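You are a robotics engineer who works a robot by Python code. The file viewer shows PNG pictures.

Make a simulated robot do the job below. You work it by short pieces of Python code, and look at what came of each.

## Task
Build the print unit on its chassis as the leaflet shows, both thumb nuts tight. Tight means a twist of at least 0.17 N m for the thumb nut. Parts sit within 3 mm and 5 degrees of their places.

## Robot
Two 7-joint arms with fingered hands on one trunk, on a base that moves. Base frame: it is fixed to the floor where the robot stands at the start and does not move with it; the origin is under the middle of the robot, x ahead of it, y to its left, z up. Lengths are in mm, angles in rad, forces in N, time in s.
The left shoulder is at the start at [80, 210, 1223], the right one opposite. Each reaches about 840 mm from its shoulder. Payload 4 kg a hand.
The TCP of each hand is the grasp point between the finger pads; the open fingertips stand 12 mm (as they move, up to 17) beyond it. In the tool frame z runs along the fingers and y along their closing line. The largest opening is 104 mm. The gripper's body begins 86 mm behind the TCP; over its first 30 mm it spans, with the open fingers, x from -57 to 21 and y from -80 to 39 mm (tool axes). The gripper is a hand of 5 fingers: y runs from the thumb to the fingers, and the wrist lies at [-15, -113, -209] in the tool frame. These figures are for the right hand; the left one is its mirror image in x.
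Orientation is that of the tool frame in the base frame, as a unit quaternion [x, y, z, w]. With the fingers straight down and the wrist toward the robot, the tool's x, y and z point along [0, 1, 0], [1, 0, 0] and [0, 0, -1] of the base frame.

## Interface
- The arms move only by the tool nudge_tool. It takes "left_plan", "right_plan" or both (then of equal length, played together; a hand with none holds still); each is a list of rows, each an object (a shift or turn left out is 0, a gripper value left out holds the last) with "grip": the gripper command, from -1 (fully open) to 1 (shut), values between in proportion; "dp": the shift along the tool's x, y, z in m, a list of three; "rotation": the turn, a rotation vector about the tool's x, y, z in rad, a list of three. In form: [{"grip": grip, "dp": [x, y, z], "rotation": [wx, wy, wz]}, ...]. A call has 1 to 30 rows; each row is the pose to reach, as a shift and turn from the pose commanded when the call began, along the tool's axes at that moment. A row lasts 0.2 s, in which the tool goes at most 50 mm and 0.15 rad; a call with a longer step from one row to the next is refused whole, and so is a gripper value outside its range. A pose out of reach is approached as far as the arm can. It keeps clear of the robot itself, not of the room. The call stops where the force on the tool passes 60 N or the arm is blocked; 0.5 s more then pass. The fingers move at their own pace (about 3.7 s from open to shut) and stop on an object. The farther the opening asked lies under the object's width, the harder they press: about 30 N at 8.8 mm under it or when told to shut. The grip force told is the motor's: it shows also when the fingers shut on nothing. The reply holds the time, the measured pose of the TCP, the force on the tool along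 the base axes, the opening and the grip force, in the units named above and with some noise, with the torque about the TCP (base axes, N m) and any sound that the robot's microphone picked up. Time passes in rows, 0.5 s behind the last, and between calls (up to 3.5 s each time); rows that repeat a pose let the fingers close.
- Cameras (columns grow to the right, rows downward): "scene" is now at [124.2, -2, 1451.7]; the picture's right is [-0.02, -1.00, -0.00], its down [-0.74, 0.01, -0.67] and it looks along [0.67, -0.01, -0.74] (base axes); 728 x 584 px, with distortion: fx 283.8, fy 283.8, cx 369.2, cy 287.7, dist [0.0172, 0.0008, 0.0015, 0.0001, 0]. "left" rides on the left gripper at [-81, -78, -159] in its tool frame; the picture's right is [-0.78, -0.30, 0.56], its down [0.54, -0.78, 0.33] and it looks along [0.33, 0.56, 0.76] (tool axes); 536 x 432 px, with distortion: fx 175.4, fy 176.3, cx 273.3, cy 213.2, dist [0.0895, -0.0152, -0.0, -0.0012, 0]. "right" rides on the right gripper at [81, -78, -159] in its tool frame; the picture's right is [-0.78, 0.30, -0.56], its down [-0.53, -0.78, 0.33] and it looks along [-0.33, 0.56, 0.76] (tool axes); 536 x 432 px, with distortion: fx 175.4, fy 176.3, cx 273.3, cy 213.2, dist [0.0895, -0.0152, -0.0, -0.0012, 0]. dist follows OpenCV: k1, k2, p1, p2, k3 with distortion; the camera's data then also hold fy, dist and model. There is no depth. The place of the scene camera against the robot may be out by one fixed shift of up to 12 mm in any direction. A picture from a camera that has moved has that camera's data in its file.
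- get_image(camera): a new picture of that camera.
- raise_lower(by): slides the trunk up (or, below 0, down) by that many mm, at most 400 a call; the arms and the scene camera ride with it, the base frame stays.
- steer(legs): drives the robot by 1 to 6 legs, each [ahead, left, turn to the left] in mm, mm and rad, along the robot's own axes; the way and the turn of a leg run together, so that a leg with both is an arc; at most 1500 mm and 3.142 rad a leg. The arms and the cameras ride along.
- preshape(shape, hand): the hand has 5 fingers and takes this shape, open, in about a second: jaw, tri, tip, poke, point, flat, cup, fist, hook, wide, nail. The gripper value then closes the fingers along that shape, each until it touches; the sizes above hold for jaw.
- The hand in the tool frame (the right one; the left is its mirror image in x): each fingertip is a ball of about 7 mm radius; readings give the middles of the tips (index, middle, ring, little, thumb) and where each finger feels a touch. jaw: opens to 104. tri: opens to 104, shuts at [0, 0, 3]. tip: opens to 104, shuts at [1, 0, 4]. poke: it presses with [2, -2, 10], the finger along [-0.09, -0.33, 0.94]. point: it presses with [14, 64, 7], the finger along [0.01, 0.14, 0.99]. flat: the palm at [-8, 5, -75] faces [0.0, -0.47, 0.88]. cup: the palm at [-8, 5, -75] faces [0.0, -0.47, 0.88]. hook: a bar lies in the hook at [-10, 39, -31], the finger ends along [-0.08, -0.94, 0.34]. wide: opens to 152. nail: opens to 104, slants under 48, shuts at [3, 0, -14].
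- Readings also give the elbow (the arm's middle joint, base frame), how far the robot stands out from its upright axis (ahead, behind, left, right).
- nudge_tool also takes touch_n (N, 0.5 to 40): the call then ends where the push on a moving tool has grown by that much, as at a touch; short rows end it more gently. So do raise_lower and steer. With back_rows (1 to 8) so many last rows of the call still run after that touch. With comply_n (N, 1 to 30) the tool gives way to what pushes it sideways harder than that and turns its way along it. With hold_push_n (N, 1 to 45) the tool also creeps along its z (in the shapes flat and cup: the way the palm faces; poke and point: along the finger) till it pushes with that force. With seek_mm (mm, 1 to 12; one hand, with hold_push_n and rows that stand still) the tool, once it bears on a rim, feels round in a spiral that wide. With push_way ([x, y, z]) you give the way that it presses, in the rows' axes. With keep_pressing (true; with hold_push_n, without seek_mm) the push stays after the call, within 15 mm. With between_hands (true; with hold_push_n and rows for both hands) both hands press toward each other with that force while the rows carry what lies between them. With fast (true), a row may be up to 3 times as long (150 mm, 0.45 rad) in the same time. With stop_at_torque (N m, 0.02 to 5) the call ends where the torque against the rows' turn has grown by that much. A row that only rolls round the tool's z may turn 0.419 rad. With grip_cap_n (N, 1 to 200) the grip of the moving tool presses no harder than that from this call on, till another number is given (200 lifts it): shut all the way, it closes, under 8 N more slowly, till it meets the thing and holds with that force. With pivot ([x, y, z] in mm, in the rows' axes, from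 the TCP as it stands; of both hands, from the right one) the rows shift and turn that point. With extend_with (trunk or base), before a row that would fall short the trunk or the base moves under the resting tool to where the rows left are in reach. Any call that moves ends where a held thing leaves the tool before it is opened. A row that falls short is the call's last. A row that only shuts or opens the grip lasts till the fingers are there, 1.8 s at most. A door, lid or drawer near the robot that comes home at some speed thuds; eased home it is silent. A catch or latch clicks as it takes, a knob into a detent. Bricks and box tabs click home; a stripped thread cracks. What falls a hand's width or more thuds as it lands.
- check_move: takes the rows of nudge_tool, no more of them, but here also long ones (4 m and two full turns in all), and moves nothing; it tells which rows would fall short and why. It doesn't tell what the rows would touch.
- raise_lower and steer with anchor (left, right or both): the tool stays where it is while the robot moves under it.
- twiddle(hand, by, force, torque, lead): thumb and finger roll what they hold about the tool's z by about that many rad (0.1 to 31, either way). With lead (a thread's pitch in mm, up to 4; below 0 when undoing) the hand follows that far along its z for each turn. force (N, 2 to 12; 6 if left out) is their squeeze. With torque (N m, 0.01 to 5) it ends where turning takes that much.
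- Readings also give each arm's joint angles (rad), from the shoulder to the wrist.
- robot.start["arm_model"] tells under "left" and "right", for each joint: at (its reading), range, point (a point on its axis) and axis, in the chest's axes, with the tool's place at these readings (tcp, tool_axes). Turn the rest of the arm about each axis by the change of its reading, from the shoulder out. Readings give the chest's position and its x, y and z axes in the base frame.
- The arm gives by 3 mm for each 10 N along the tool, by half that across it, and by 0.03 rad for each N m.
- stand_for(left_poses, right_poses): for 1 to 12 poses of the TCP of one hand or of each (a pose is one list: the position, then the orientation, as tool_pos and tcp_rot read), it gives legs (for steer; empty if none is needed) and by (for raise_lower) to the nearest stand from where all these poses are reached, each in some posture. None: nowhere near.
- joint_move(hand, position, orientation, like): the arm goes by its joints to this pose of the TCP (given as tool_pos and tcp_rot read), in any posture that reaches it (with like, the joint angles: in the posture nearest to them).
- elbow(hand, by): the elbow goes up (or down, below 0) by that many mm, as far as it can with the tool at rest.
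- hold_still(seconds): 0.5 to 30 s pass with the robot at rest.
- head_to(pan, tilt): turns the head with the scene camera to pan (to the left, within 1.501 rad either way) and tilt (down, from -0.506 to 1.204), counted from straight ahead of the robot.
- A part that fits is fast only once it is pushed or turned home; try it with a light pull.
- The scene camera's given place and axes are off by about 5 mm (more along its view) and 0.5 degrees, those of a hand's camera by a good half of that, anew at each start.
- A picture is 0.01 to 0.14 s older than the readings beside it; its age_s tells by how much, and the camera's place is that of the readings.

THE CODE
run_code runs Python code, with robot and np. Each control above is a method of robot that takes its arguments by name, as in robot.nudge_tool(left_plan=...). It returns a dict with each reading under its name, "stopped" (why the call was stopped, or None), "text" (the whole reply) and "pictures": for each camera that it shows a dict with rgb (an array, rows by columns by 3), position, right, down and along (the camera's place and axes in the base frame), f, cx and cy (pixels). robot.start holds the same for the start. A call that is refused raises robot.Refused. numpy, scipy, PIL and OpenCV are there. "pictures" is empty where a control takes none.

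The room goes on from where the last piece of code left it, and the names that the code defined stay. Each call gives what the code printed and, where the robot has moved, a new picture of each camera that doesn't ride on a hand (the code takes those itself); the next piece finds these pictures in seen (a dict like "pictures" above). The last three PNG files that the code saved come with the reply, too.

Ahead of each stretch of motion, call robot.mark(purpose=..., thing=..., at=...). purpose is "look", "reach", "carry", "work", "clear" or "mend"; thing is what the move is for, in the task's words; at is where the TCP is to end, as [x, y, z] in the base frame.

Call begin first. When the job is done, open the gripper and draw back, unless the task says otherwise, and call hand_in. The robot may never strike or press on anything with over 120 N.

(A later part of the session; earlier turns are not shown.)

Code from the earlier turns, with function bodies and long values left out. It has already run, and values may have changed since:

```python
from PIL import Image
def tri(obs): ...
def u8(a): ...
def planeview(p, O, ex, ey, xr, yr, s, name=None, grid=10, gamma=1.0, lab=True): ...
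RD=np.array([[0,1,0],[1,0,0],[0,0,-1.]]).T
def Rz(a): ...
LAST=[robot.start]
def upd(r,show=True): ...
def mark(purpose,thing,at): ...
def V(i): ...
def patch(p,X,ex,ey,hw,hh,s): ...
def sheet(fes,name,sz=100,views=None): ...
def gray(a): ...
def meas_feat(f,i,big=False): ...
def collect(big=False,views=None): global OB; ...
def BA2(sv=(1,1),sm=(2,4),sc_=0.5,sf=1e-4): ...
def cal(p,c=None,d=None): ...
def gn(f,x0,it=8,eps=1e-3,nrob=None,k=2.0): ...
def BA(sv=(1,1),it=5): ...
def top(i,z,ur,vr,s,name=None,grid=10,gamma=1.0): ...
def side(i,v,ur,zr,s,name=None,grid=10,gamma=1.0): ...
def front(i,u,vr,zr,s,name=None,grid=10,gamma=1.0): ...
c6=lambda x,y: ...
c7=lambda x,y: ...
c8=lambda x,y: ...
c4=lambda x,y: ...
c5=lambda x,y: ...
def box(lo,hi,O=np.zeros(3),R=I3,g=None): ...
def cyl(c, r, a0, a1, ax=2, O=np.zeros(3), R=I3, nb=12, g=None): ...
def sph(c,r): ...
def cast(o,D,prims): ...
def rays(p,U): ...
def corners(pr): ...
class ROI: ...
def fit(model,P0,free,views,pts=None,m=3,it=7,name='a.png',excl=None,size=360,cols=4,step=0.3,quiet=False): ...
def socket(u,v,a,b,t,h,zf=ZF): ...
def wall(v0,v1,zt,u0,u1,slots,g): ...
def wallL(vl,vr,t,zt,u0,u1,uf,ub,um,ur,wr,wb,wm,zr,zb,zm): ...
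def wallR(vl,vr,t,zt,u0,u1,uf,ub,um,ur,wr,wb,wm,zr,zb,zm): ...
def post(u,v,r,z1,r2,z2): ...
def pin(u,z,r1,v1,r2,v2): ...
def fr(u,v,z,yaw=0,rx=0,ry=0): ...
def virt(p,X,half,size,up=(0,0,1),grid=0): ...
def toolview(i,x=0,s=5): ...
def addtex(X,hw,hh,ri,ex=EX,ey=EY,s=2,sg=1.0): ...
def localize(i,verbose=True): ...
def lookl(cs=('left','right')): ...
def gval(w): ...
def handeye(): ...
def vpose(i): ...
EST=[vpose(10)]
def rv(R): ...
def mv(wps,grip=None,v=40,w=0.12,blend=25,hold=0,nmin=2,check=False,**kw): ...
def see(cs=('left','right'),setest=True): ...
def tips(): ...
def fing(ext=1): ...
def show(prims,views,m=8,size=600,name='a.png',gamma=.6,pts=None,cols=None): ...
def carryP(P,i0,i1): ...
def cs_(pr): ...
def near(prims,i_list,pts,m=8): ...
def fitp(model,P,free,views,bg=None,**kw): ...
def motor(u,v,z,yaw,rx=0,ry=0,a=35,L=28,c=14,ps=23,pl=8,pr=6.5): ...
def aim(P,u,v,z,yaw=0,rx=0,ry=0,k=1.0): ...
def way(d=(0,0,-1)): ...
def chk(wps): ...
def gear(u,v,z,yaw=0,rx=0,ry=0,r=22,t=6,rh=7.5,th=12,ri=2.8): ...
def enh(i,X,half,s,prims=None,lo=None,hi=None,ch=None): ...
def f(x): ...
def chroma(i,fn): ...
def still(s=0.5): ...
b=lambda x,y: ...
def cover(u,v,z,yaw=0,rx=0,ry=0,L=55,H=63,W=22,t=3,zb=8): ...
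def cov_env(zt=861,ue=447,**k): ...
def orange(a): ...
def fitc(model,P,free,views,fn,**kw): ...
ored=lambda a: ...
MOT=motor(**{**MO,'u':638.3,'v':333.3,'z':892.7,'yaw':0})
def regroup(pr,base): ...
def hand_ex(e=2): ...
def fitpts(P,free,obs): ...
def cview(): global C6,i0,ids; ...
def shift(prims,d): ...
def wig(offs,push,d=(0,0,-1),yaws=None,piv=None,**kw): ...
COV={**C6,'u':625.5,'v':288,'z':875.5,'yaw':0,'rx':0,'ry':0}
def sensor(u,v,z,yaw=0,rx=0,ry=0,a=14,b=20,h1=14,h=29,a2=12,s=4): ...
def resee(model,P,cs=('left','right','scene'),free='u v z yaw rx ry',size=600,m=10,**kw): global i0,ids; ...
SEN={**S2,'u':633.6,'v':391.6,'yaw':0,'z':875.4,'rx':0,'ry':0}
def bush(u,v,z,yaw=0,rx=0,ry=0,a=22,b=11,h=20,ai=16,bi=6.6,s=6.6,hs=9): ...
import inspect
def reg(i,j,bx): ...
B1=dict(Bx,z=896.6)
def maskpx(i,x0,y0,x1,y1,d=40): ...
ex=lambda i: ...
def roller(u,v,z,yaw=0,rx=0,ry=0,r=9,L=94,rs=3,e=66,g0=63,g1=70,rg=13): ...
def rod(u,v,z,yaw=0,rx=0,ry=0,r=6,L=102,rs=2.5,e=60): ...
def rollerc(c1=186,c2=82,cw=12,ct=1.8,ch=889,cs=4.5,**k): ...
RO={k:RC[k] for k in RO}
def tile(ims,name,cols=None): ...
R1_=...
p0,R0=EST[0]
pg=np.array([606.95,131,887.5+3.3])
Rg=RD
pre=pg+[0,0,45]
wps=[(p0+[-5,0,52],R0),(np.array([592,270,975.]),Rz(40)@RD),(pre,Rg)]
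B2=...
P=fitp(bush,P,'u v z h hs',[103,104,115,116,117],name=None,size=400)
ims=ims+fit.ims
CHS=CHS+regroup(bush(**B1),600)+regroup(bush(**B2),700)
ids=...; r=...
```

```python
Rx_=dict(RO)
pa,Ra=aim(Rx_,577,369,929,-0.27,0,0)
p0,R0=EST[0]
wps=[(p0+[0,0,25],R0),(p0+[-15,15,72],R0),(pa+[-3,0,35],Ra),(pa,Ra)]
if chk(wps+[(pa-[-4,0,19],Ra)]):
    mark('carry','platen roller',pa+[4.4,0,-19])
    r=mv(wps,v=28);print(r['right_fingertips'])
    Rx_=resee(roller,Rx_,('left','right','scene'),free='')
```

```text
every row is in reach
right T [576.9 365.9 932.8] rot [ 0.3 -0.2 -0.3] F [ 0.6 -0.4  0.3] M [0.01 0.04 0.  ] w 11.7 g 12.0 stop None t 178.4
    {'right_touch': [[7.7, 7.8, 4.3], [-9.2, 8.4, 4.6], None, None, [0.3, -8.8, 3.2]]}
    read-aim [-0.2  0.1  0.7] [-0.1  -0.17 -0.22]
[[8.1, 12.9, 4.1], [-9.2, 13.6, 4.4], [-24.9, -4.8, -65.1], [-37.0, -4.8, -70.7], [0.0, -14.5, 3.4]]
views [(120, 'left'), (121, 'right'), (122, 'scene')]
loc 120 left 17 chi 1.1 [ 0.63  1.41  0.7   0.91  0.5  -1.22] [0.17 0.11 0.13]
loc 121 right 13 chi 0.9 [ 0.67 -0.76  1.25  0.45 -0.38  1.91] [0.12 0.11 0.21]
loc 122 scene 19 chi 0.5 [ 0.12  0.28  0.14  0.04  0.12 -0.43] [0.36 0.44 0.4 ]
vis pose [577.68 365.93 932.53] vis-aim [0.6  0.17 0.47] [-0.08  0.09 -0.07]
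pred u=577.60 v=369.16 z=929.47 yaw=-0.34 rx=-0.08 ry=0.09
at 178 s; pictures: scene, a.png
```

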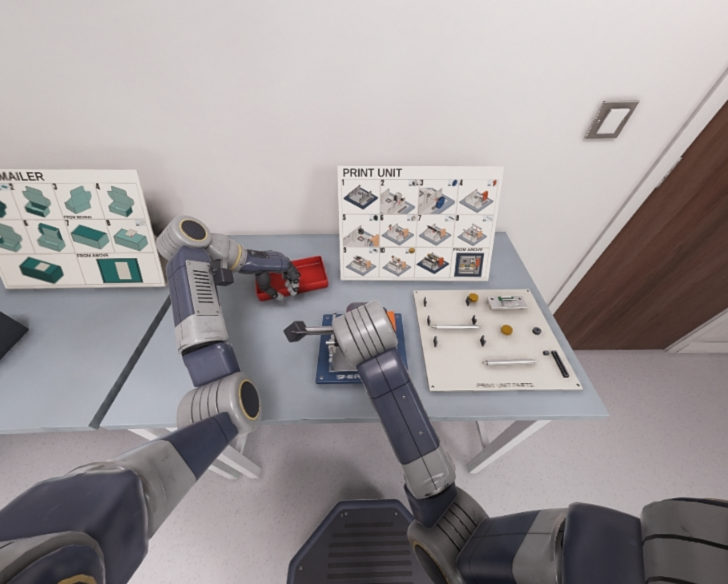

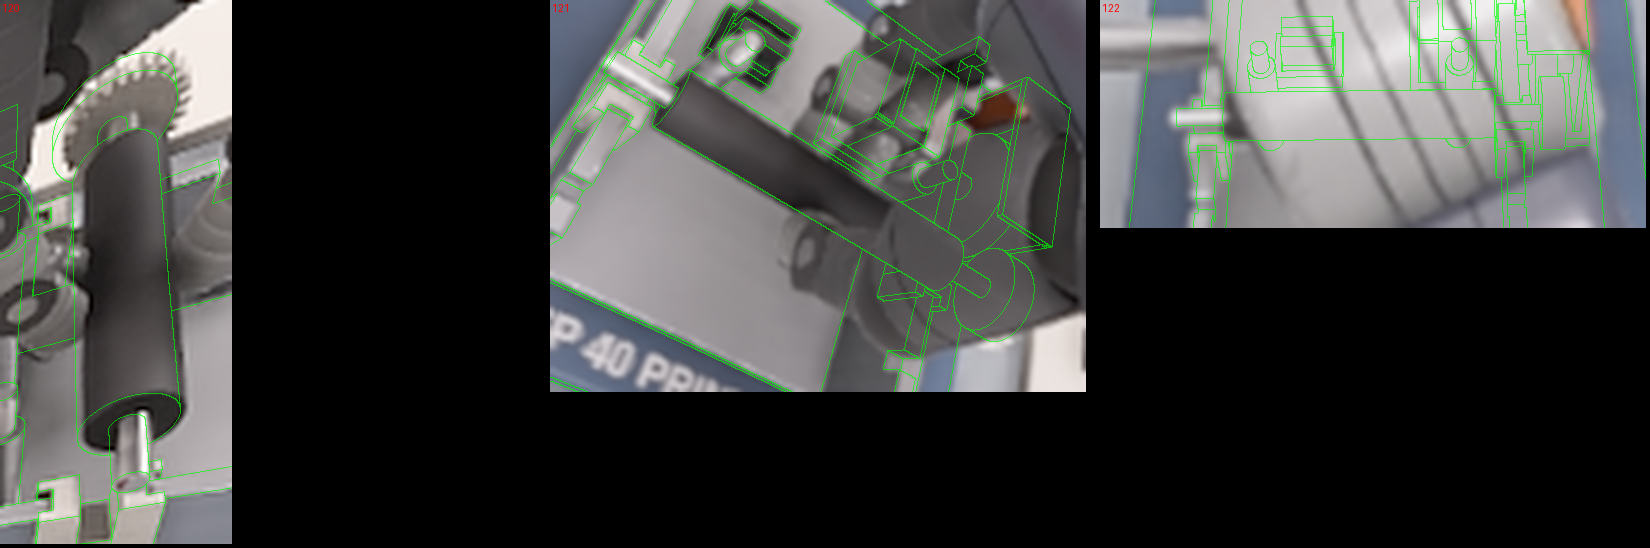

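```python
Rf=fitp(roller,dict(Rx_,u=576,yaw=-1),'u v z yaw rx',[120,121],excl=hand_ex(1.5),m=3,name=None,it=12)
tile([enh(120,np.array([577,425,925.]),22,12,roller(**Rf)+CHS),enh(120,np.array([577,312,925.]),22,12,roller(**Rf)+CHS),enh(121,np.array([577,415,925.]),22,12,roller(**Rf)+CHS),enh(121,np.array([577,375,925.]),33,8,roller(**Rf)),enh(122,np.array([577,420,925.]),11,24,roller(**Rf)+CHS)],'c.png',3)
```

```text
rms 24.7 u=575.99(0.04) v=369.61(0.12) z=929.66(0.10) yaw=-1.10(0.04) rx=0.16(0.08)
at 178 s; pictures: c.png
```

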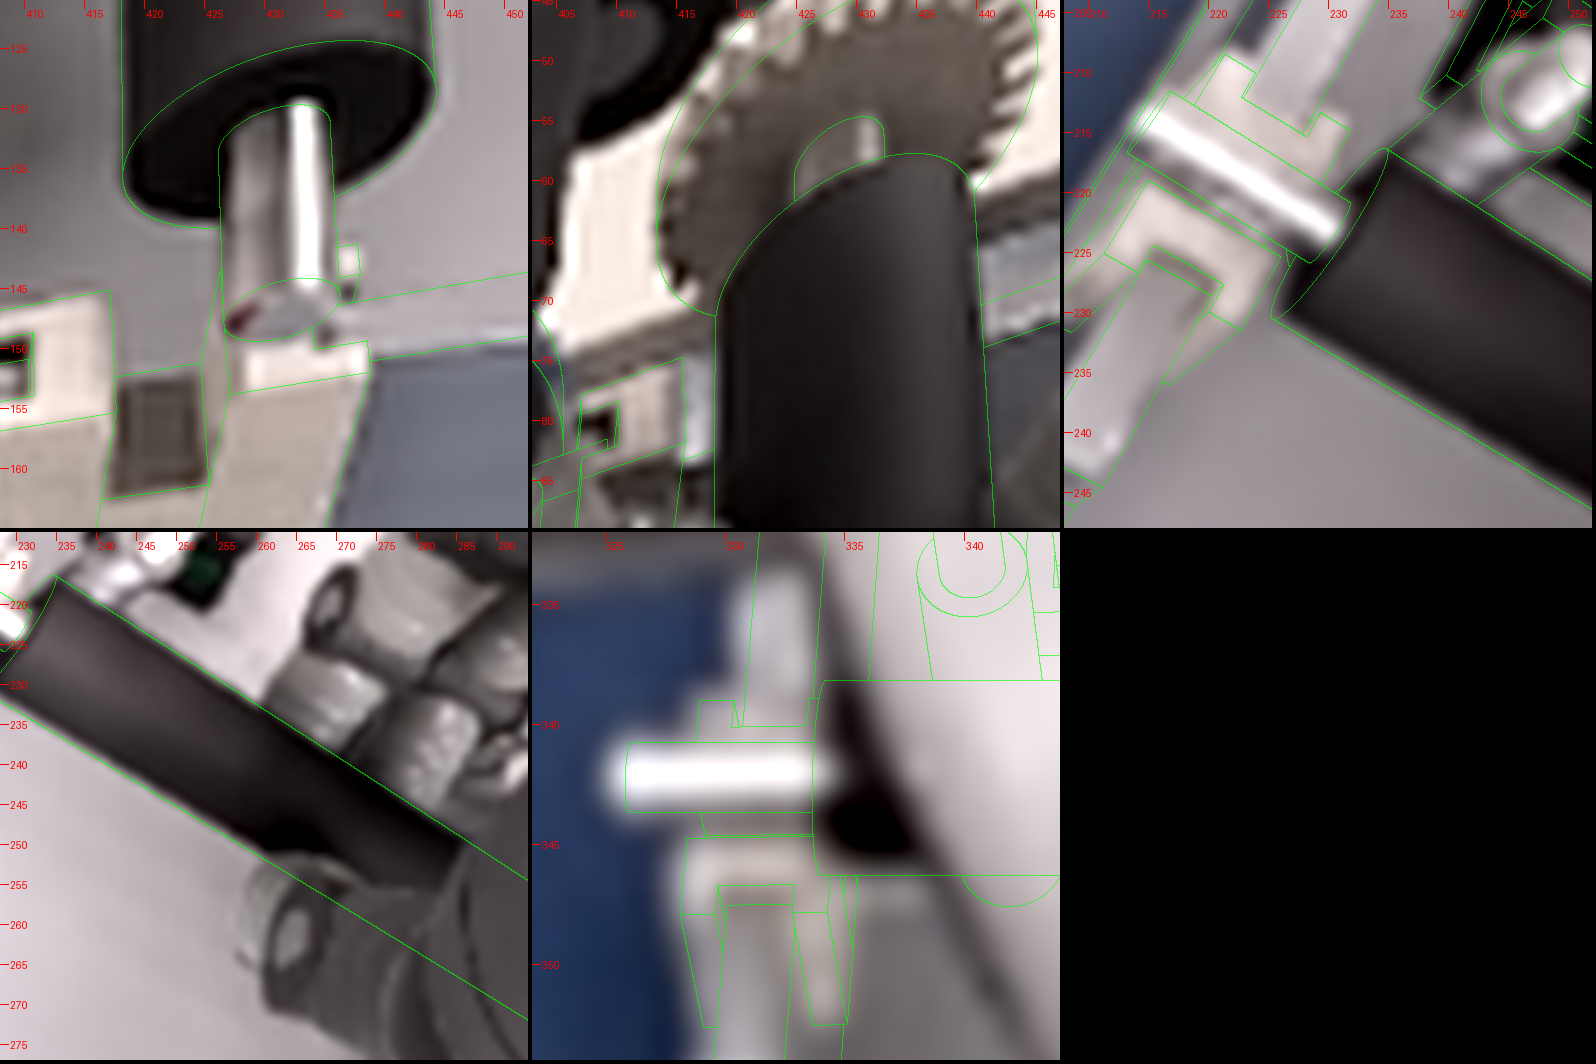

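```python
Rx_=dict(Rf,v=369.5)
w1=aim(Rx_,581.4,369.0,927.5,-0.27);w2=aim(Rx_,581.4,369.0,909,-0.27)
r=mv([w1,w2],v=2.5,blend=1,touch_n=4)
Rx_=resee(roller,Rx_,('left','right'),free='u v z yaw rx')
tile([enh(ids[0],np.array([581,425,912.]),22,12,roller(**Rx_)+CHS),enh(ids[0],np.array([581,312,915.]),22,12,roller(**Rx_)+CHS),enh(ids[1],np.array([581,415,915.]),22,12,roller(**Rx_)+CHS)],'c.png',3)
```

```text
right T [583.1 365.8 911.4] rot [ 0.1 -0.4  0.7] F [ 1.1 -0.2  1.1] M [ 0.    0.03 -0.01] w 11.8 g 12.2 stop None t 180.8
    {'right_touch': [[8.4, 8.2, 4.4], [-7.7, 9.0, 4.5], None, None, [0.0, -8.7, 3.5]]}
    read-aim [-0.   0.3 -0.5] [-0.01 -0.35  0.08]
views [(123, 'left'), (124, 'right')]
loc 123 left 17 chi 1.1 [-0.14 -0.57  0.81 -0.7  -0.85 -0.75] [0.16 0.12 0.16]
loc 124 right 13 chi 0.9 [ 1.78  0.28 -0.27 -0.38  0.04  0.19] [0.11 0.1  0.2 ]
vis pose [583.26 365.39 912.  ] vis-aim [ 0.13 -0.08  0.12] [ 0.07 -0.3  -0.09]
pred u=581.55 v=368.93 z=909.12 yaw=-0.36 rx=0.07 ry=-0.30
rms 16.4 u=581.55(0.05) v=368.93(0.10) z=909.12(0.09) yaw=-0.36(0.05) rx=0.07(0.09)
at 182 s; pictures: scene, a.png, c.png
```

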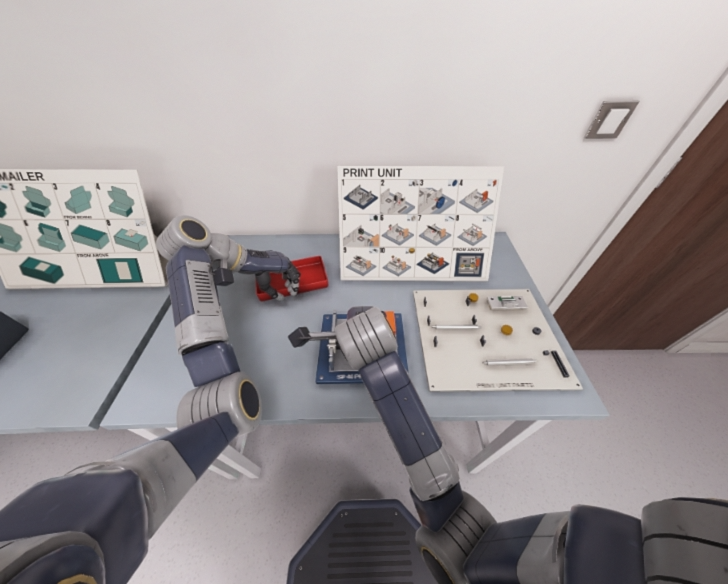

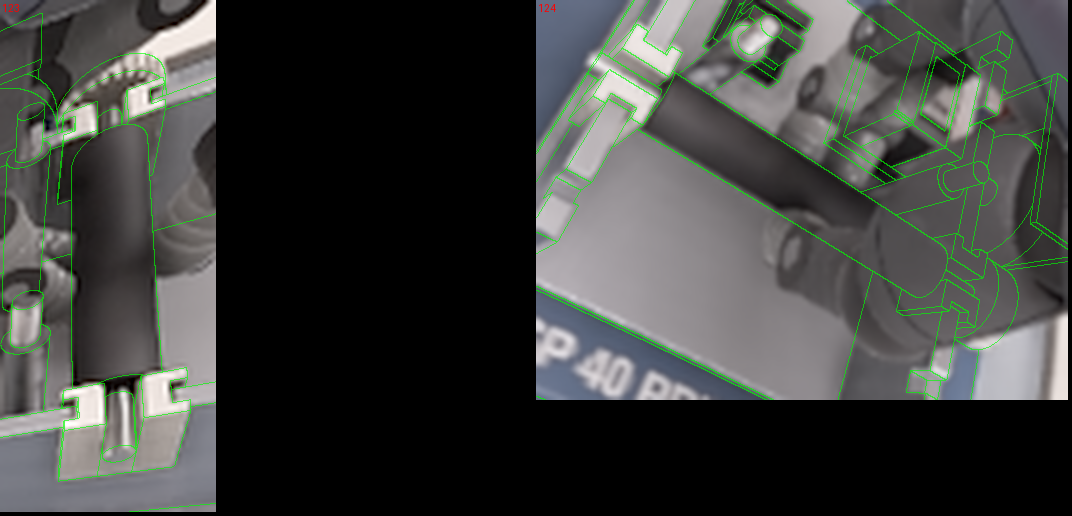

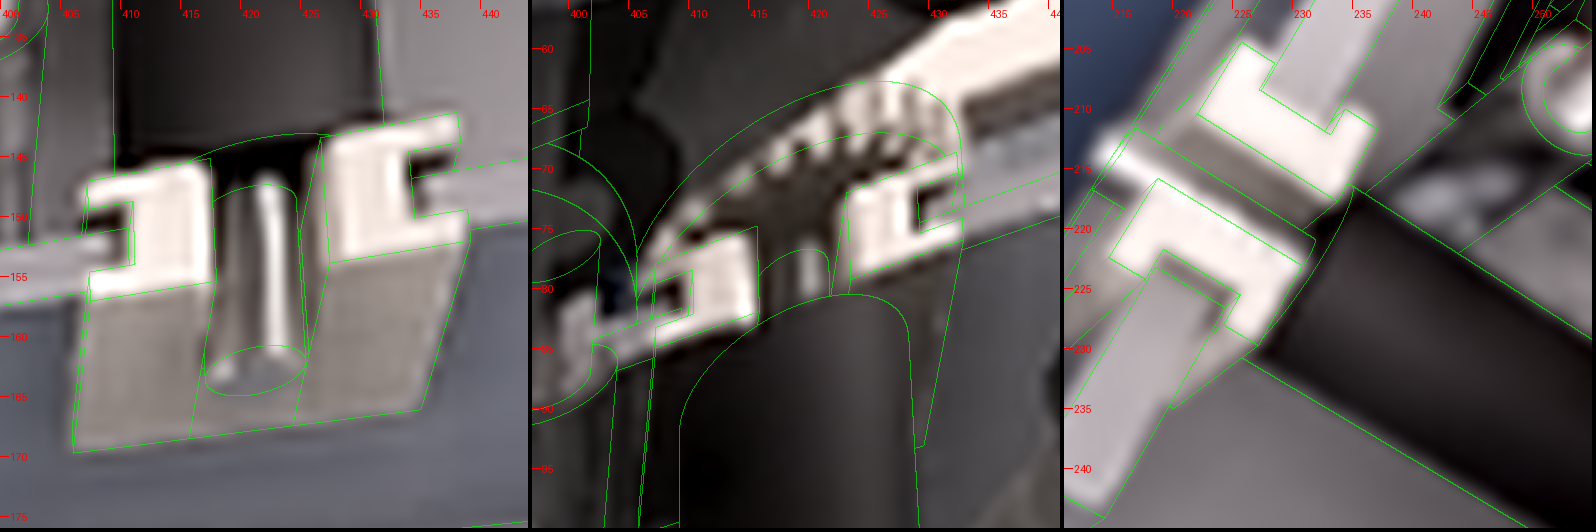

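```python
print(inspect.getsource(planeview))
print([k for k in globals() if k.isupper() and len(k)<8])
# leaflet corners
c1=tri([(V(117),np.array([340.5,280.5])),(V(115),np.array([258,194.]))]);print(c1)
c2=tri([(V(117),np.array([489.5,281.])),(V(115),np.array([297,87.]))]);print(c2)
c3=tri([(V(117),np.array([337.5,166.5])),(V(115),np.array([46,84.]))]);print(c3)
```

```text
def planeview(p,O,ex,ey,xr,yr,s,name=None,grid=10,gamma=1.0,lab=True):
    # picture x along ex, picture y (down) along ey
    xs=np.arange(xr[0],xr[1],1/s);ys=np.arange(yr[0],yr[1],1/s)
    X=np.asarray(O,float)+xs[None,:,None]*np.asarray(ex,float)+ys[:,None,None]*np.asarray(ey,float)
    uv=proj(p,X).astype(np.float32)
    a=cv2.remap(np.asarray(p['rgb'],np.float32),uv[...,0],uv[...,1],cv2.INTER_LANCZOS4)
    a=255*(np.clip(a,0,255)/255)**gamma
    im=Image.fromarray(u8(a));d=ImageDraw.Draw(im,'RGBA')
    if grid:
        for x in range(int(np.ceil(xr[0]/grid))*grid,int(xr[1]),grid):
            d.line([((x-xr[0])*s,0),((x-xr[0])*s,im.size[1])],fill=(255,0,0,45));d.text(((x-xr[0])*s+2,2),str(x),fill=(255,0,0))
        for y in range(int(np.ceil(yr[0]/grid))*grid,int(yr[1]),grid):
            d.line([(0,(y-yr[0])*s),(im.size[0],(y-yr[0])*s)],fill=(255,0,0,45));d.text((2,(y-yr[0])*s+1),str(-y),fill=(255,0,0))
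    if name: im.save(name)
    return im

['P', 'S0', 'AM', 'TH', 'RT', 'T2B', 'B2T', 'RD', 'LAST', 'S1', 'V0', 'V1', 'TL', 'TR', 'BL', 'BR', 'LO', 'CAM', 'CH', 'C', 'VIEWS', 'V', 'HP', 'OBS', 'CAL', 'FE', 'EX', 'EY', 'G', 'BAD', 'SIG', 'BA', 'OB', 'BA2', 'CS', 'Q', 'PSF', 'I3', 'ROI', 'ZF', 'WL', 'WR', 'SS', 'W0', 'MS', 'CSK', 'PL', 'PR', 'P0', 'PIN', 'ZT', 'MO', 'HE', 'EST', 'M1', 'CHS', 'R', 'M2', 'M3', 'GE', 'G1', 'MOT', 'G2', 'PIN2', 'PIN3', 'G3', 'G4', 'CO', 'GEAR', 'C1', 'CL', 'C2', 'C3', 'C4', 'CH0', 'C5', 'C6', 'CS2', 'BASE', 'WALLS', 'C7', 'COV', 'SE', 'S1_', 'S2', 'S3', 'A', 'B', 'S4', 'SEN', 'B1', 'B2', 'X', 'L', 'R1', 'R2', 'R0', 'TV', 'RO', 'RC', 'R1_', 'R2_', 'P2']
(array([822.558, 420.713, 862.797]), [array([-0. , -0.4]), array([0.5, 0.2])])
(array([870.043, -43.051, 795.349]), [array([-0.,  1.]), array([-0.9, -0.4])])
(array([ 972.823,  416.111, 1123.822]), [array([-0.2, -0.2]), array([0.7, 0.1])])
at 182 s; pictures: none, as the robot has not moved
```

```python
O_=c3[0];ey_=c1[0]-c3[0];H_=np.linalg.norm(ey_);ey_/=H_;ex_=np.array([0.0,-1,0]);print(H_)
ims=[planeview(V(i),O_,ex_,ey_,(-5,385),(110,305),4.5,None,0) for i in (118,107)]
tile(ims,'a.png',1)
```

```text
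301.22196882392245
at 182 s; pictures: a.png
```

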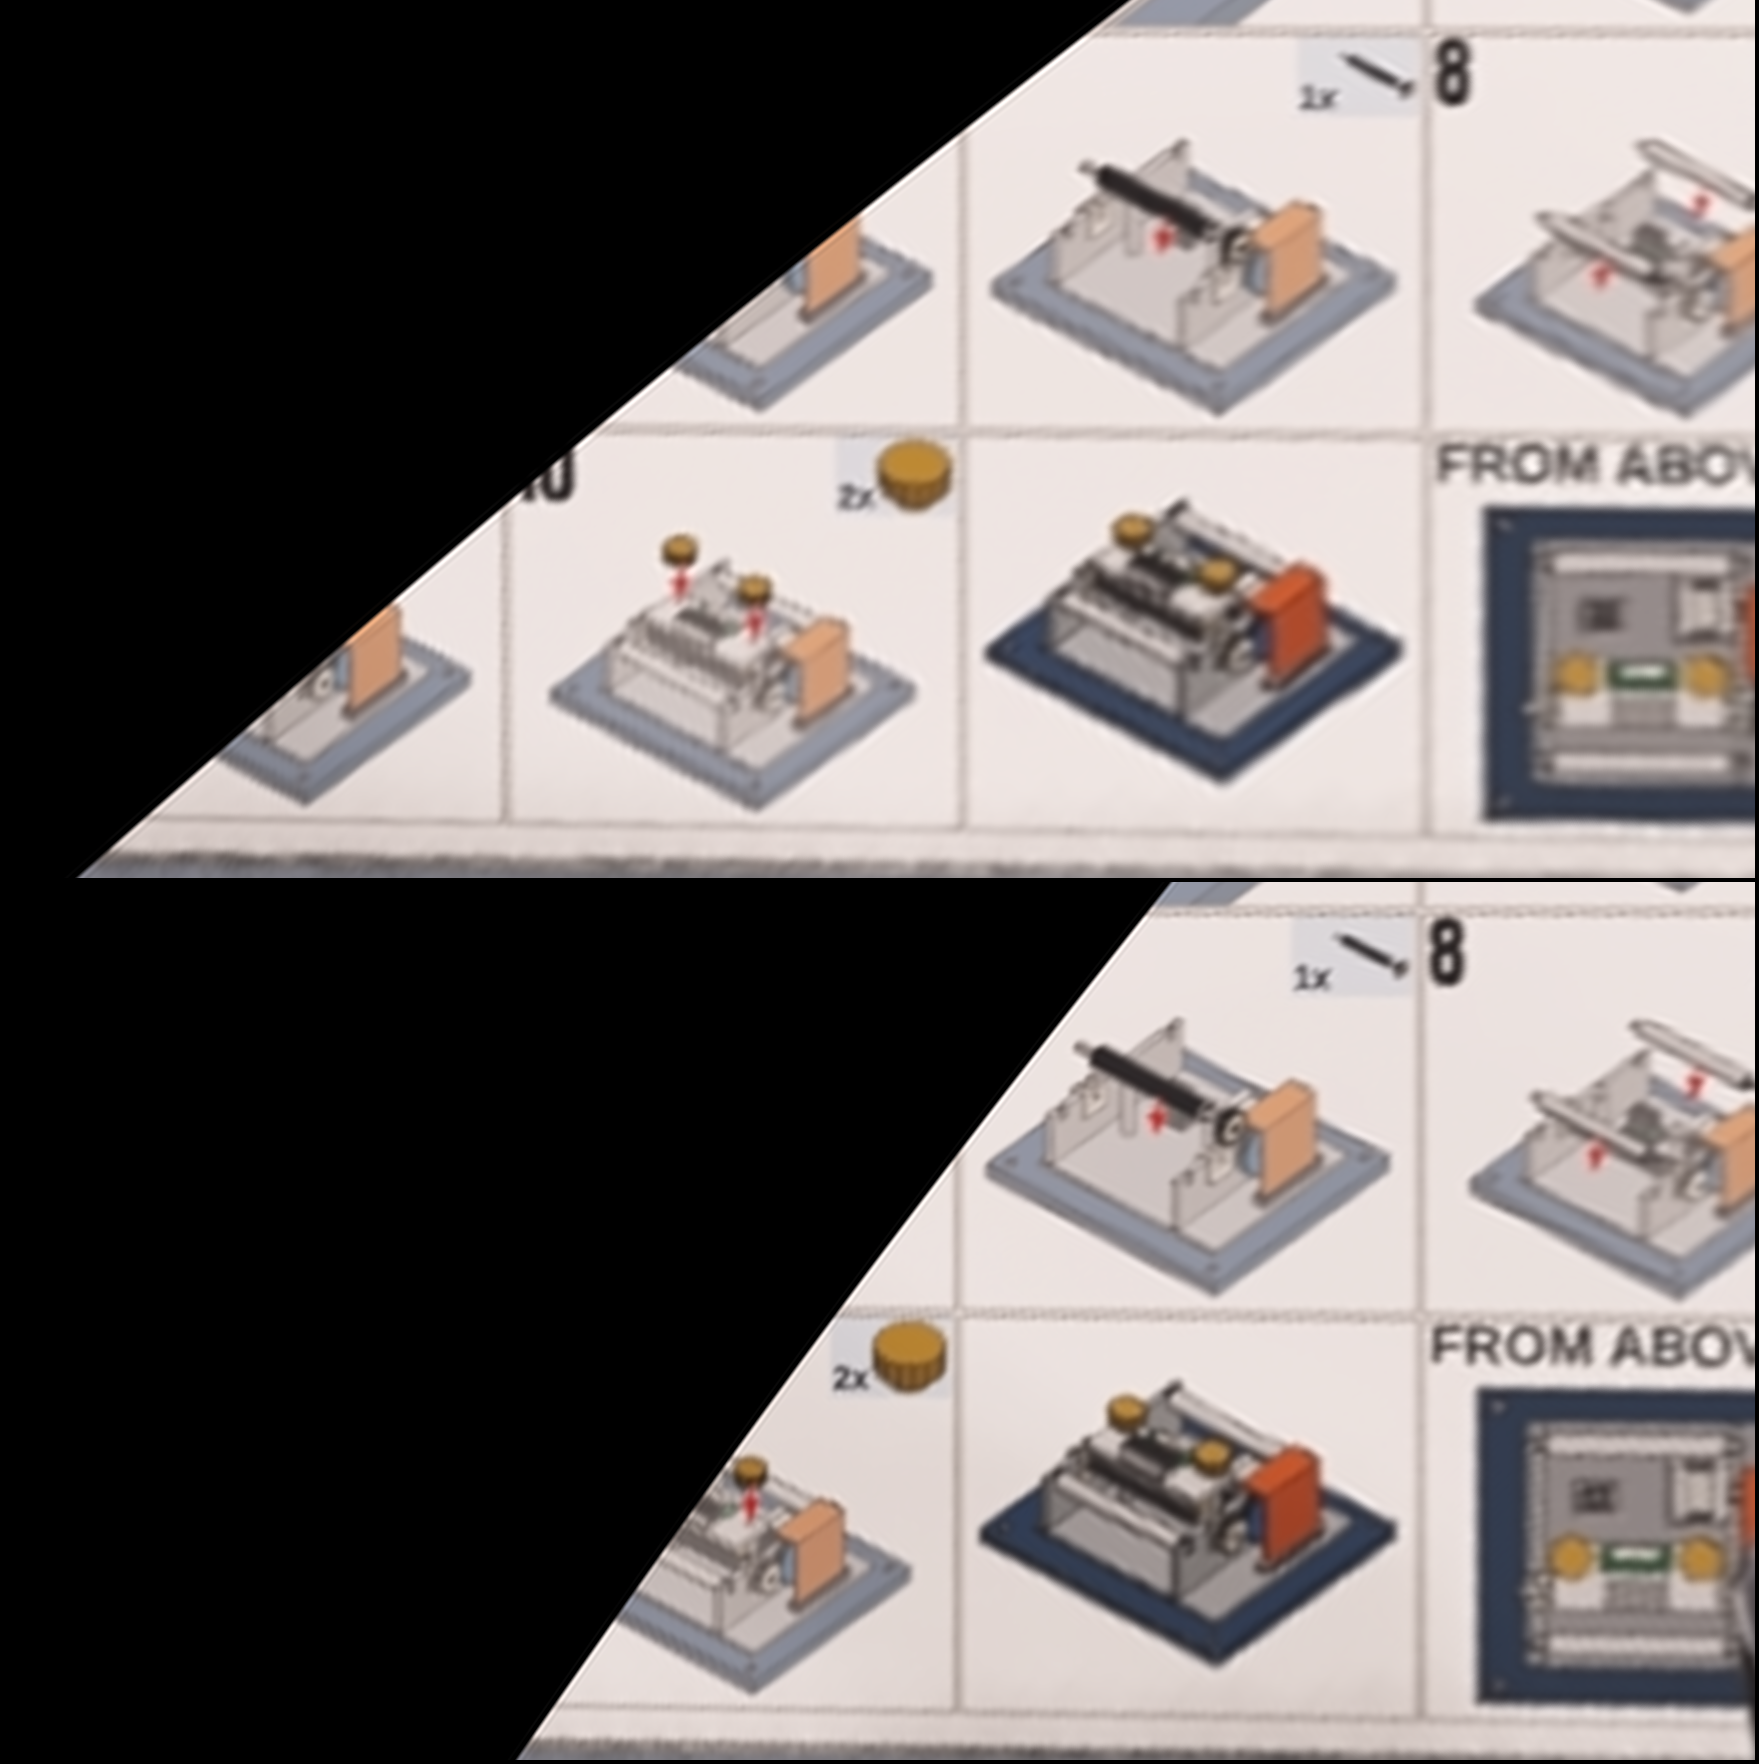

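```python
print(MOT,SEN);print(cs_(motor(**MOT)).min(0),cs_(motor(**MOT)).max(0),cs_(sensor(**SEN)).min(0),cs_(sensor(**SEN)).max(0))
p0,R0=EST[0]
mark('clear','platen roller',p0+[0,0,50])
r=mv(None,gval(26),hold=0)
R1_.update(u=648.6,z=872.7,r=5.1,yaw=-1.4,e=59.5)
Rg=Rz(R1_['yaw'])@RD;pg=np.array([R1_['u'],R1_['v'],867.6+11])
pre=pg+[0,0,30]
wps=[(p0+[0,0,52],R0),(np.array([625,215,962.]),Rg),(pre+[0,0,12],Rg),(pre,Rg)]
if chk(wps+[(pg,Rg)]):
    mark('reach','guide rod',pg)
    r=mv(wps,gval(26),v=36)
    ids=see(('left','right','scene'))
    ROL=fitp(roller,dict(Rx_,z=909.8),'u v z yaw rx',ids,name=None,size=400);ims=fit.ims
    ims+=show(rod(**R1_),ids[1:],name=None,size=500)
    tile(ims,'a.png',3)
```

```text
[('b', array([-17.5, -14.5, -17.5]), array([17.5  , -7.211, 17.5  ]), array([638.3, 333.3, 892.7]), array([[1., 0., 0.],
       [0., 1., 0.],
       [0., 0., 1.]]), None), ('b', array([-17.5  ,   7.211, -16.3  ]), array([17.5, 14.5, 16.3]), array([638.3, 333.3, 892.7]), array([[1., 0., 0.],
       [0., 1., 0.],
       [0., 0., 1.]]), 30), ('b', array([-16.3  ,   7.211, -17.5  ]), array([16.3, 14.5, 17.5]), array([638.3, 333.3, 892.7]), array([[1., 0., 0.],
       [0., 1., 0.],
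       [0., 0., 1.]]), 30), ('b', array([-17.3  ,  -7.211, -17.3  ]), array([17.3  ,  7.211, 17.3  ]), array([638.3, 333.3, 892.7]), array([[1., 0., 0.],
       [0., 1., 0.],
       [0., 0., 1.]]), None), ('b', array([-12. ,  -5.5,  16.5]), array([12. ,  5.5, 17.5]), array([638.3, 333.3, 892.7]), array([[1., 0., 0.],
       [0., 1., 0.],
       [0., 0., 1.]]), None), ('c', array([  0.   ,   0.   , -28.515]), array([  2.5,   4. , -14.5]), array([638.3, 333.3, 892.7]), array([[1., 0., 0.],
       [0., 0., 1.],
       [0., 1., 0.]]), None), ('c', array([  0.   ,   0.   , -35.462]), array([  6.587,   6.   , -28.515]), array([638.3, 333.3, 892.7]), array([[1., 0., 0.],
       [0., 0., 1.],
       [0., 1., 0.]]), None)] {'u': 633.6, 'v': 391.6, 'z': 875.4, 'yaw': 0, 'rx': 0, 'ry': 0, 'a': 13.8, 'b': 19.9, 'h1': 11, 'h': 24, 'a2': 13.8, 's': 4.1645934231093}
Traceback (most recent call last):
  File "code121", line 1, in <module>
    print(MOT,SEN);print(cs_(motor(**MOT)).min(0),cs_(motor(**MOT)).max(0),cs_(sensor(**SEN)).min(0),cs_(sensor(**SEN)).max(0))
                             ~~~~~^^^^^^^
TypeError: motor() argument after ** must be a mapping, not list
at 182 s; pictures: none, as the robot has not moved
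```

```python
p0,R0=EST[0]
mark('clear','platen roller',p0+[0,0,50])
r=mv(None,gval(26),hold=0)
R1_.update(u=648.6,z=872.7,r=5.1,yaw=-1.4,e=59.5)
Rg=Rz(R1_['yaw'])@RD;pg=np.array([R1_['u'],R1_['v'],867.6+11])
pre=pg+[0,0,30]
wps=[(p0+[0,0,52],R0),(np.array([625,215,962.]),Rg),(pre+[0,0,12],Rg),(pre,Rg)]
if chk(wps+[(pg,Rg)]):
    mark('reach','guide rod',pg)
    r=mv(wps,gval(26),v=36)
    ids=see(('left','right','scene'))
    ROL=fitp(roller,dict(Rx_,z=909.8),'u v z yaw rx',ids,name=None,size=400);ims=fit.ims
    ims+=show(rod(**R1_),ids[1:],name=None,size=500)
    tile(ims,'a.png',3)
```

```text
right T [583.2 365.5 910.9] rot [ 0.1 -0.4  0.7] F [0.4 0.1 0.5] M [-0.02  0.01 -0.03] w 26.1 g 0.0 stop None t 183.5
    {'left_mean force': [-0.02, 0.0, -0.03], 'right_mean force': [0.02, 0.31, 0.43]}
    read-aim [-0.1  0.1 -1.1] [-0.07 -0.04  0.16]
every row is in reach
right T [647.1 129.6 908.6] rot [ 0.1  0.2 -1.3] F [-0.5 -0.6  0. ] M [-0.02  0.04  0.02] w 26.1 g 0.0 stop None t 186.2
    read-aim [-1.5 -0.   0. ] [0.06 0.25 0.07]
views [(125, 'left'), (126, 'right'), (127, 'scene')]
loc 125 left 20 chi 1.4 [-0.21 -0.6   0.99 -0.53 -0.51 -0.67] [0.16 0.09 0.12]
loc 126 right 8 chi 1.2 [-0.06  0.18 -0.57  1.05  1.61 -0.11] [0.15 0.17 0.16]
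loc 127 scene 22 chi 0.9 [ 0.02 -0.22  0.06  0.13 -0.01  0.24] [0.26 0.32 0.4 ]
vis pose [647.57 128.68 907.99] vis-aim [-1.03 -0.93 -0.61] [-0.01  0.45  0.07]
code17:63: RuntimeWarning: Mean of empty slice.
  A=np.concatenate([A,A[...,big:big+1]*s.B],-1)[s.M];I=s.I[s.M];I=I-I.mean(0)
numpy/_core/_methods.py:136: RuntimeWarning: invalid value encountered in divide
  ret = um.true_divide(
rms 20.5 u=581.43(0.05) v=368.88(0.13) z=909.23(0.11) yaw=0.02(0.05) rx=0.39(0.09)
at 186 s; pictures: scene, a.png
```

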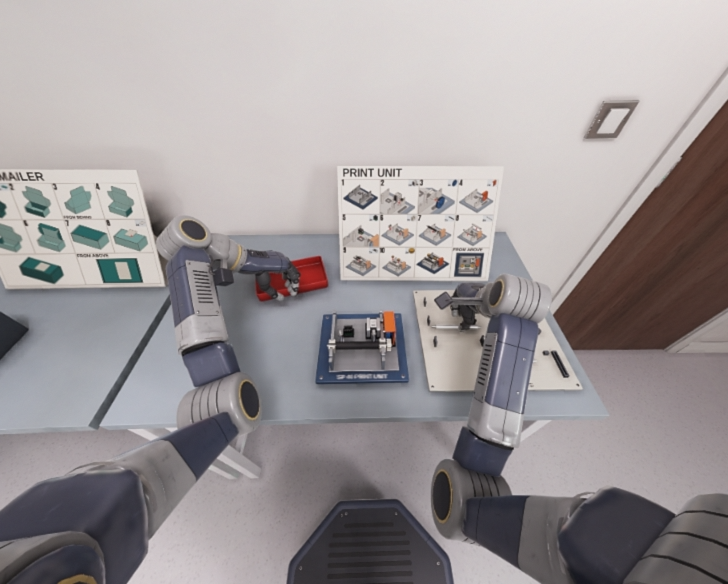

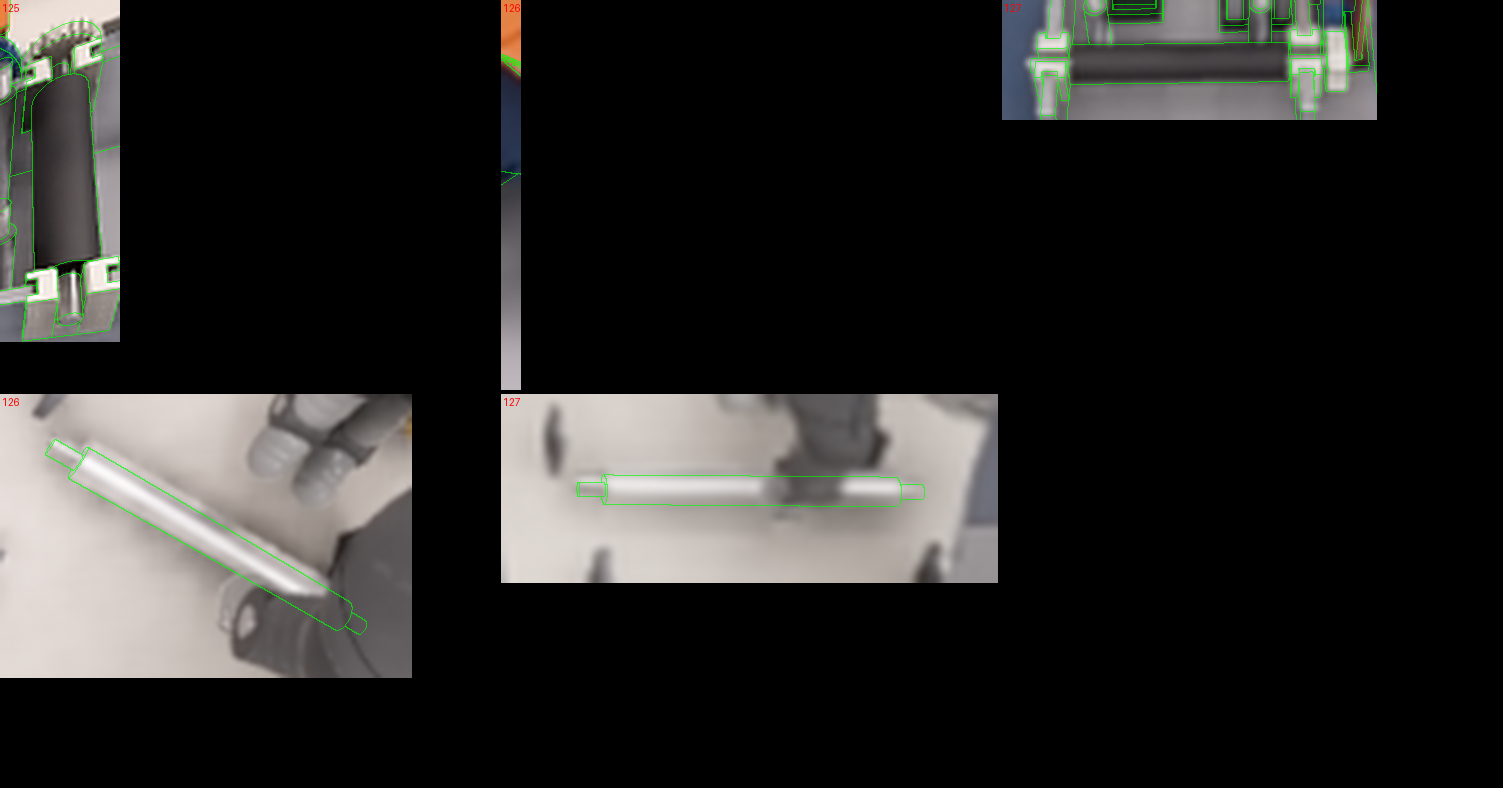

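```python
CHS=CHS+regroup(roller(**ROL),800)
def stretch(im):
    a=np.asarray(im,float);lo,hi=np.percentile(a,8),np.percentile(a,99.5);return Image.fromarray(u8((a-lo)/(hi-lo)*255))
tile([stretch(top(i,872.7,(635,665),(62,198),7,grid=5)) for i in (105,107,126,118,127,92)],'a.png',2)
```

```text
at 186 s; pictures: a.png
```

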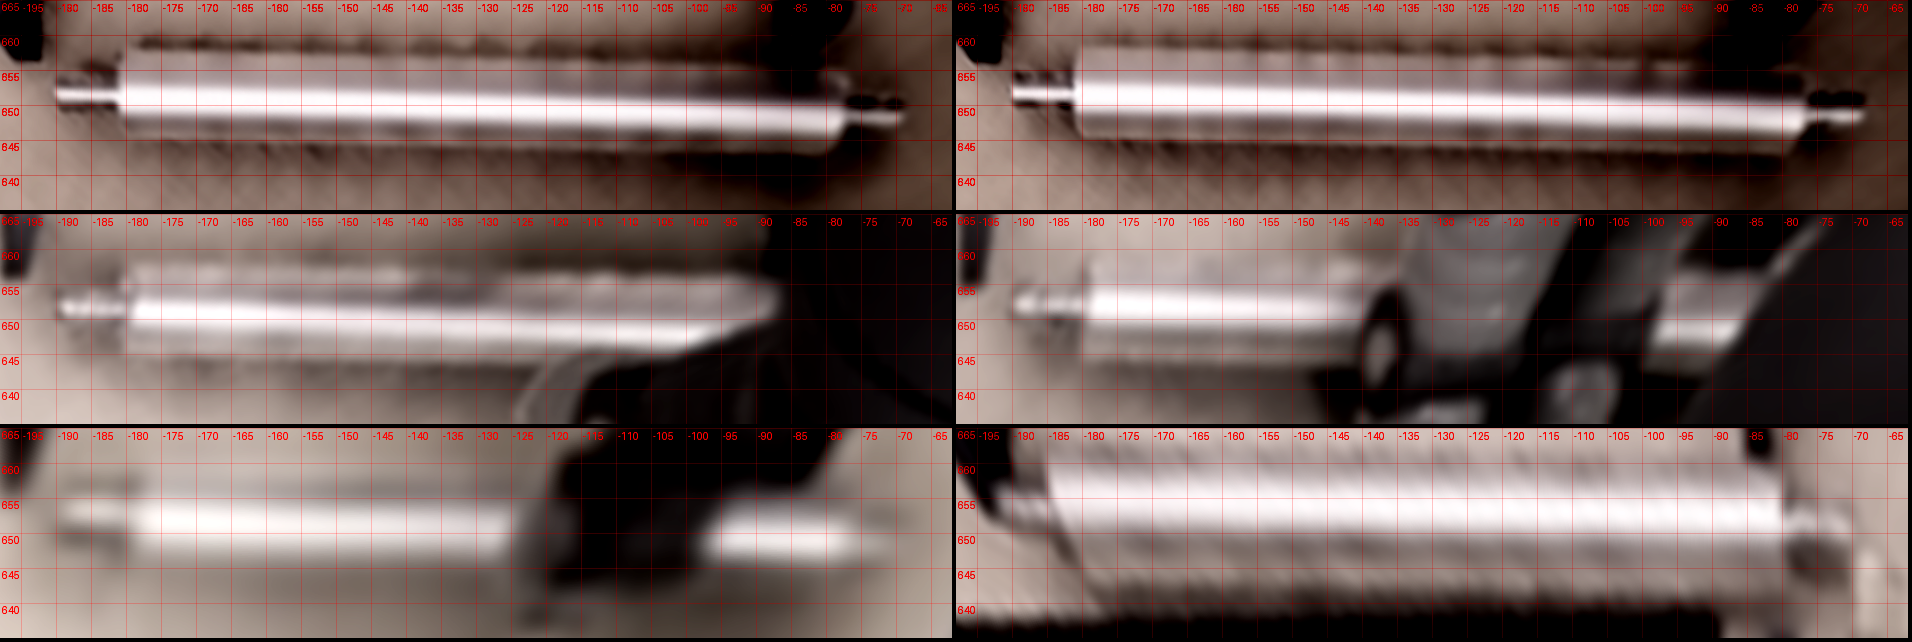

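```python
R1_.update(u=650.2,z=873.6,r=6,yaw=-1.35,e=60,L=102)
Rg=Rz(R1_['yaw']+0.7)@RD;pg=np.array([R1_['u']+.5,R1_['v'],867.6+10.5])
r=mv([(pg,Rg)],v=5,touch_n=2)
r=mv(None,1,hold=1,grip_cap_n=10);print(r['right_touch'],r['right_fingertips'])
ids=see(('right','scene'));i0=ids[0]
show(rod(**R1_),ids,m=10)
```

```text
right T [651.1 130.6 880.2] rot [-0.2 -0.  -0.8] F [ 0.9 -0.3  1.3] M [-0.01  0.03 -0.03] w 26.1 g 0.1 stop stopped in row 8 (right hand): the force on the tool changed by as much as was asked; the commanded pose now lies on the row's line, as far along as the tool got t 188.5
    {'right_touch': [[12.9, 21.3, 11.7], None, None, None, [4.0, -24.3, 12.2]], 'stopped in row 8 (right hand)': "the force on the tool changed by as much as was asked; the commanded pose now lies on the row's line, as far along as the tool got"}
    read-aim [0.4 1.  2.1] [-0.16 -0.01 -0.11]
right T [651.2 130.2 880.4] rot [-0.2 -0.  -0.9] F [-0.6  0.4  1.3] M [ 0.01  0.   -0.05] w 5.3 g 10.1 stop None t 190.4
    {'left_mean force': [-0.15, -0.14, -0.14], 'right_mean force': [-0.15, 0.13, 1.89], 'right_touch': [[9.0, 4.0, 4.8], [-8.1, 2.7, 5.3], None, None, [-1.0, -7.9, 4.3]]}
    read-aim [ 0.1 -0.4  0.2] [ 0.   -0.   -0.16]
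[[9.0, 4.0, 4.8], [-8.1, 2.7, 5.3], None, None, [-1.0, -7.9, 4.3]] [[8.5, 8.0, 3.7], [-8.4, 7.7, 4.1], [-25.4, -6.9, -62.1], [-35.5, -7.6, -66.4], [0.1, -12.9, 3.7]]
views [(128, 'right'), (129, 'scene')]
loc 128 right 5 chi 1.0 [-0.55  0.39 -0.1   0.83 -0.01 -0.06] [0.17 0.22 0.23]
loc 129 scene 23 chi 0.8 [ 0.15  0.05  0.04  0.03 -0.03  0.09] [0.26 0.32 0.4 ]
vis pose [651.9  130.   880.26] vis-aim [ 0.76 -0.56  0.06] [ 0.06  0.04 -0.08]
at 190 s; pictures: scene, a.png
```

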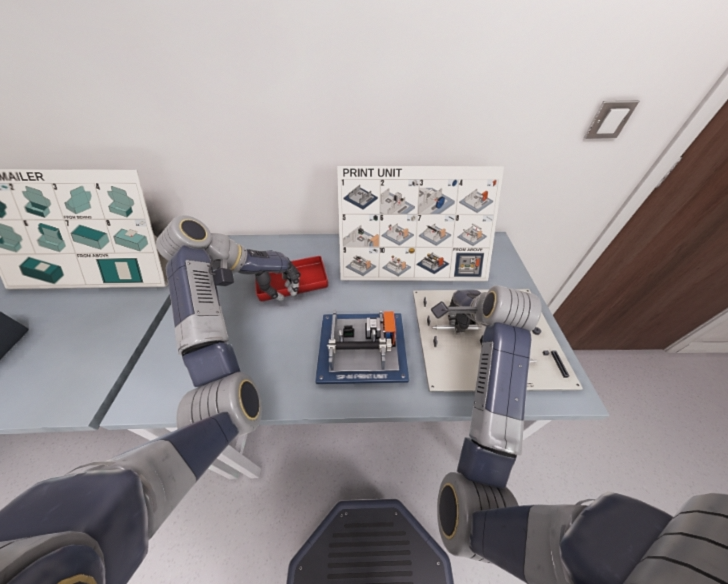

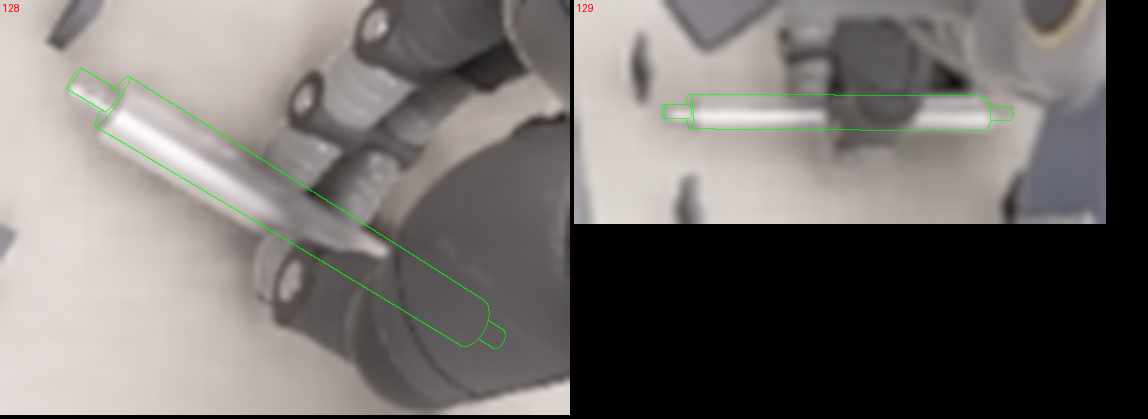

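```python
Rd=dict(R1_,u=649.3)
pa,Ra=aim(Rd,664.3,369.0,909,-0.27)
mark('carry','guide rod',pa)
p0,R0=EST[0]
r=mv([(p0+[0,0,20],R0)],v=7);print(r['right_fingertips'])
Rd=resee(rod,Rd,('right','scene'),free='')
```

```text
right T [652.7 130.1 899.9] rot [-0.2 -0.  -0.9] F [-0.7  0.7 -0.6] M [ 0.01  0.01 -0.01] w 5.2 g 10.2 stop None t 191.9
    {'right_touch': [[8.5, 3.2, 4.8], [-8.3, 2.9, 5.3], None, None, [-0.2, -8.4, 4.6]]}
    read-aim [ 0.8  0.1 -0.4] [-0.06 -0.04 -0.08]
[[8.5, 8.0, 3.7], [-8.4, 7.7, 4.1], [-24.6, -5.1, -66.0], [-36.8, -6.5, -70.7], [0.1, -12.9, 3.7]]
views [(130, 'right'), (131, 'scene')]
loc 130 right 7 chi 1.2 [-0.07 -0.96  1.29 -0.35 -0.01  0.07] [0.14 0.22 0.22]
loc 131 scene 22 chi 1.0 [ 0.06 -0.11  0.07  0.07 -0.04  0.22] [0.26 0.32 0.4 ]
vis pose [651.9  129.86 900.19] vis-aim [ 0.01 -0.14 -0.07] [-0.02 -0.01 -0.05]
pred u=649.31 v=129.46 z=893.53 yaw=-1.40 rx=-0.02 ry=-0.01
at 192 s; pictures: scene, a.png
```

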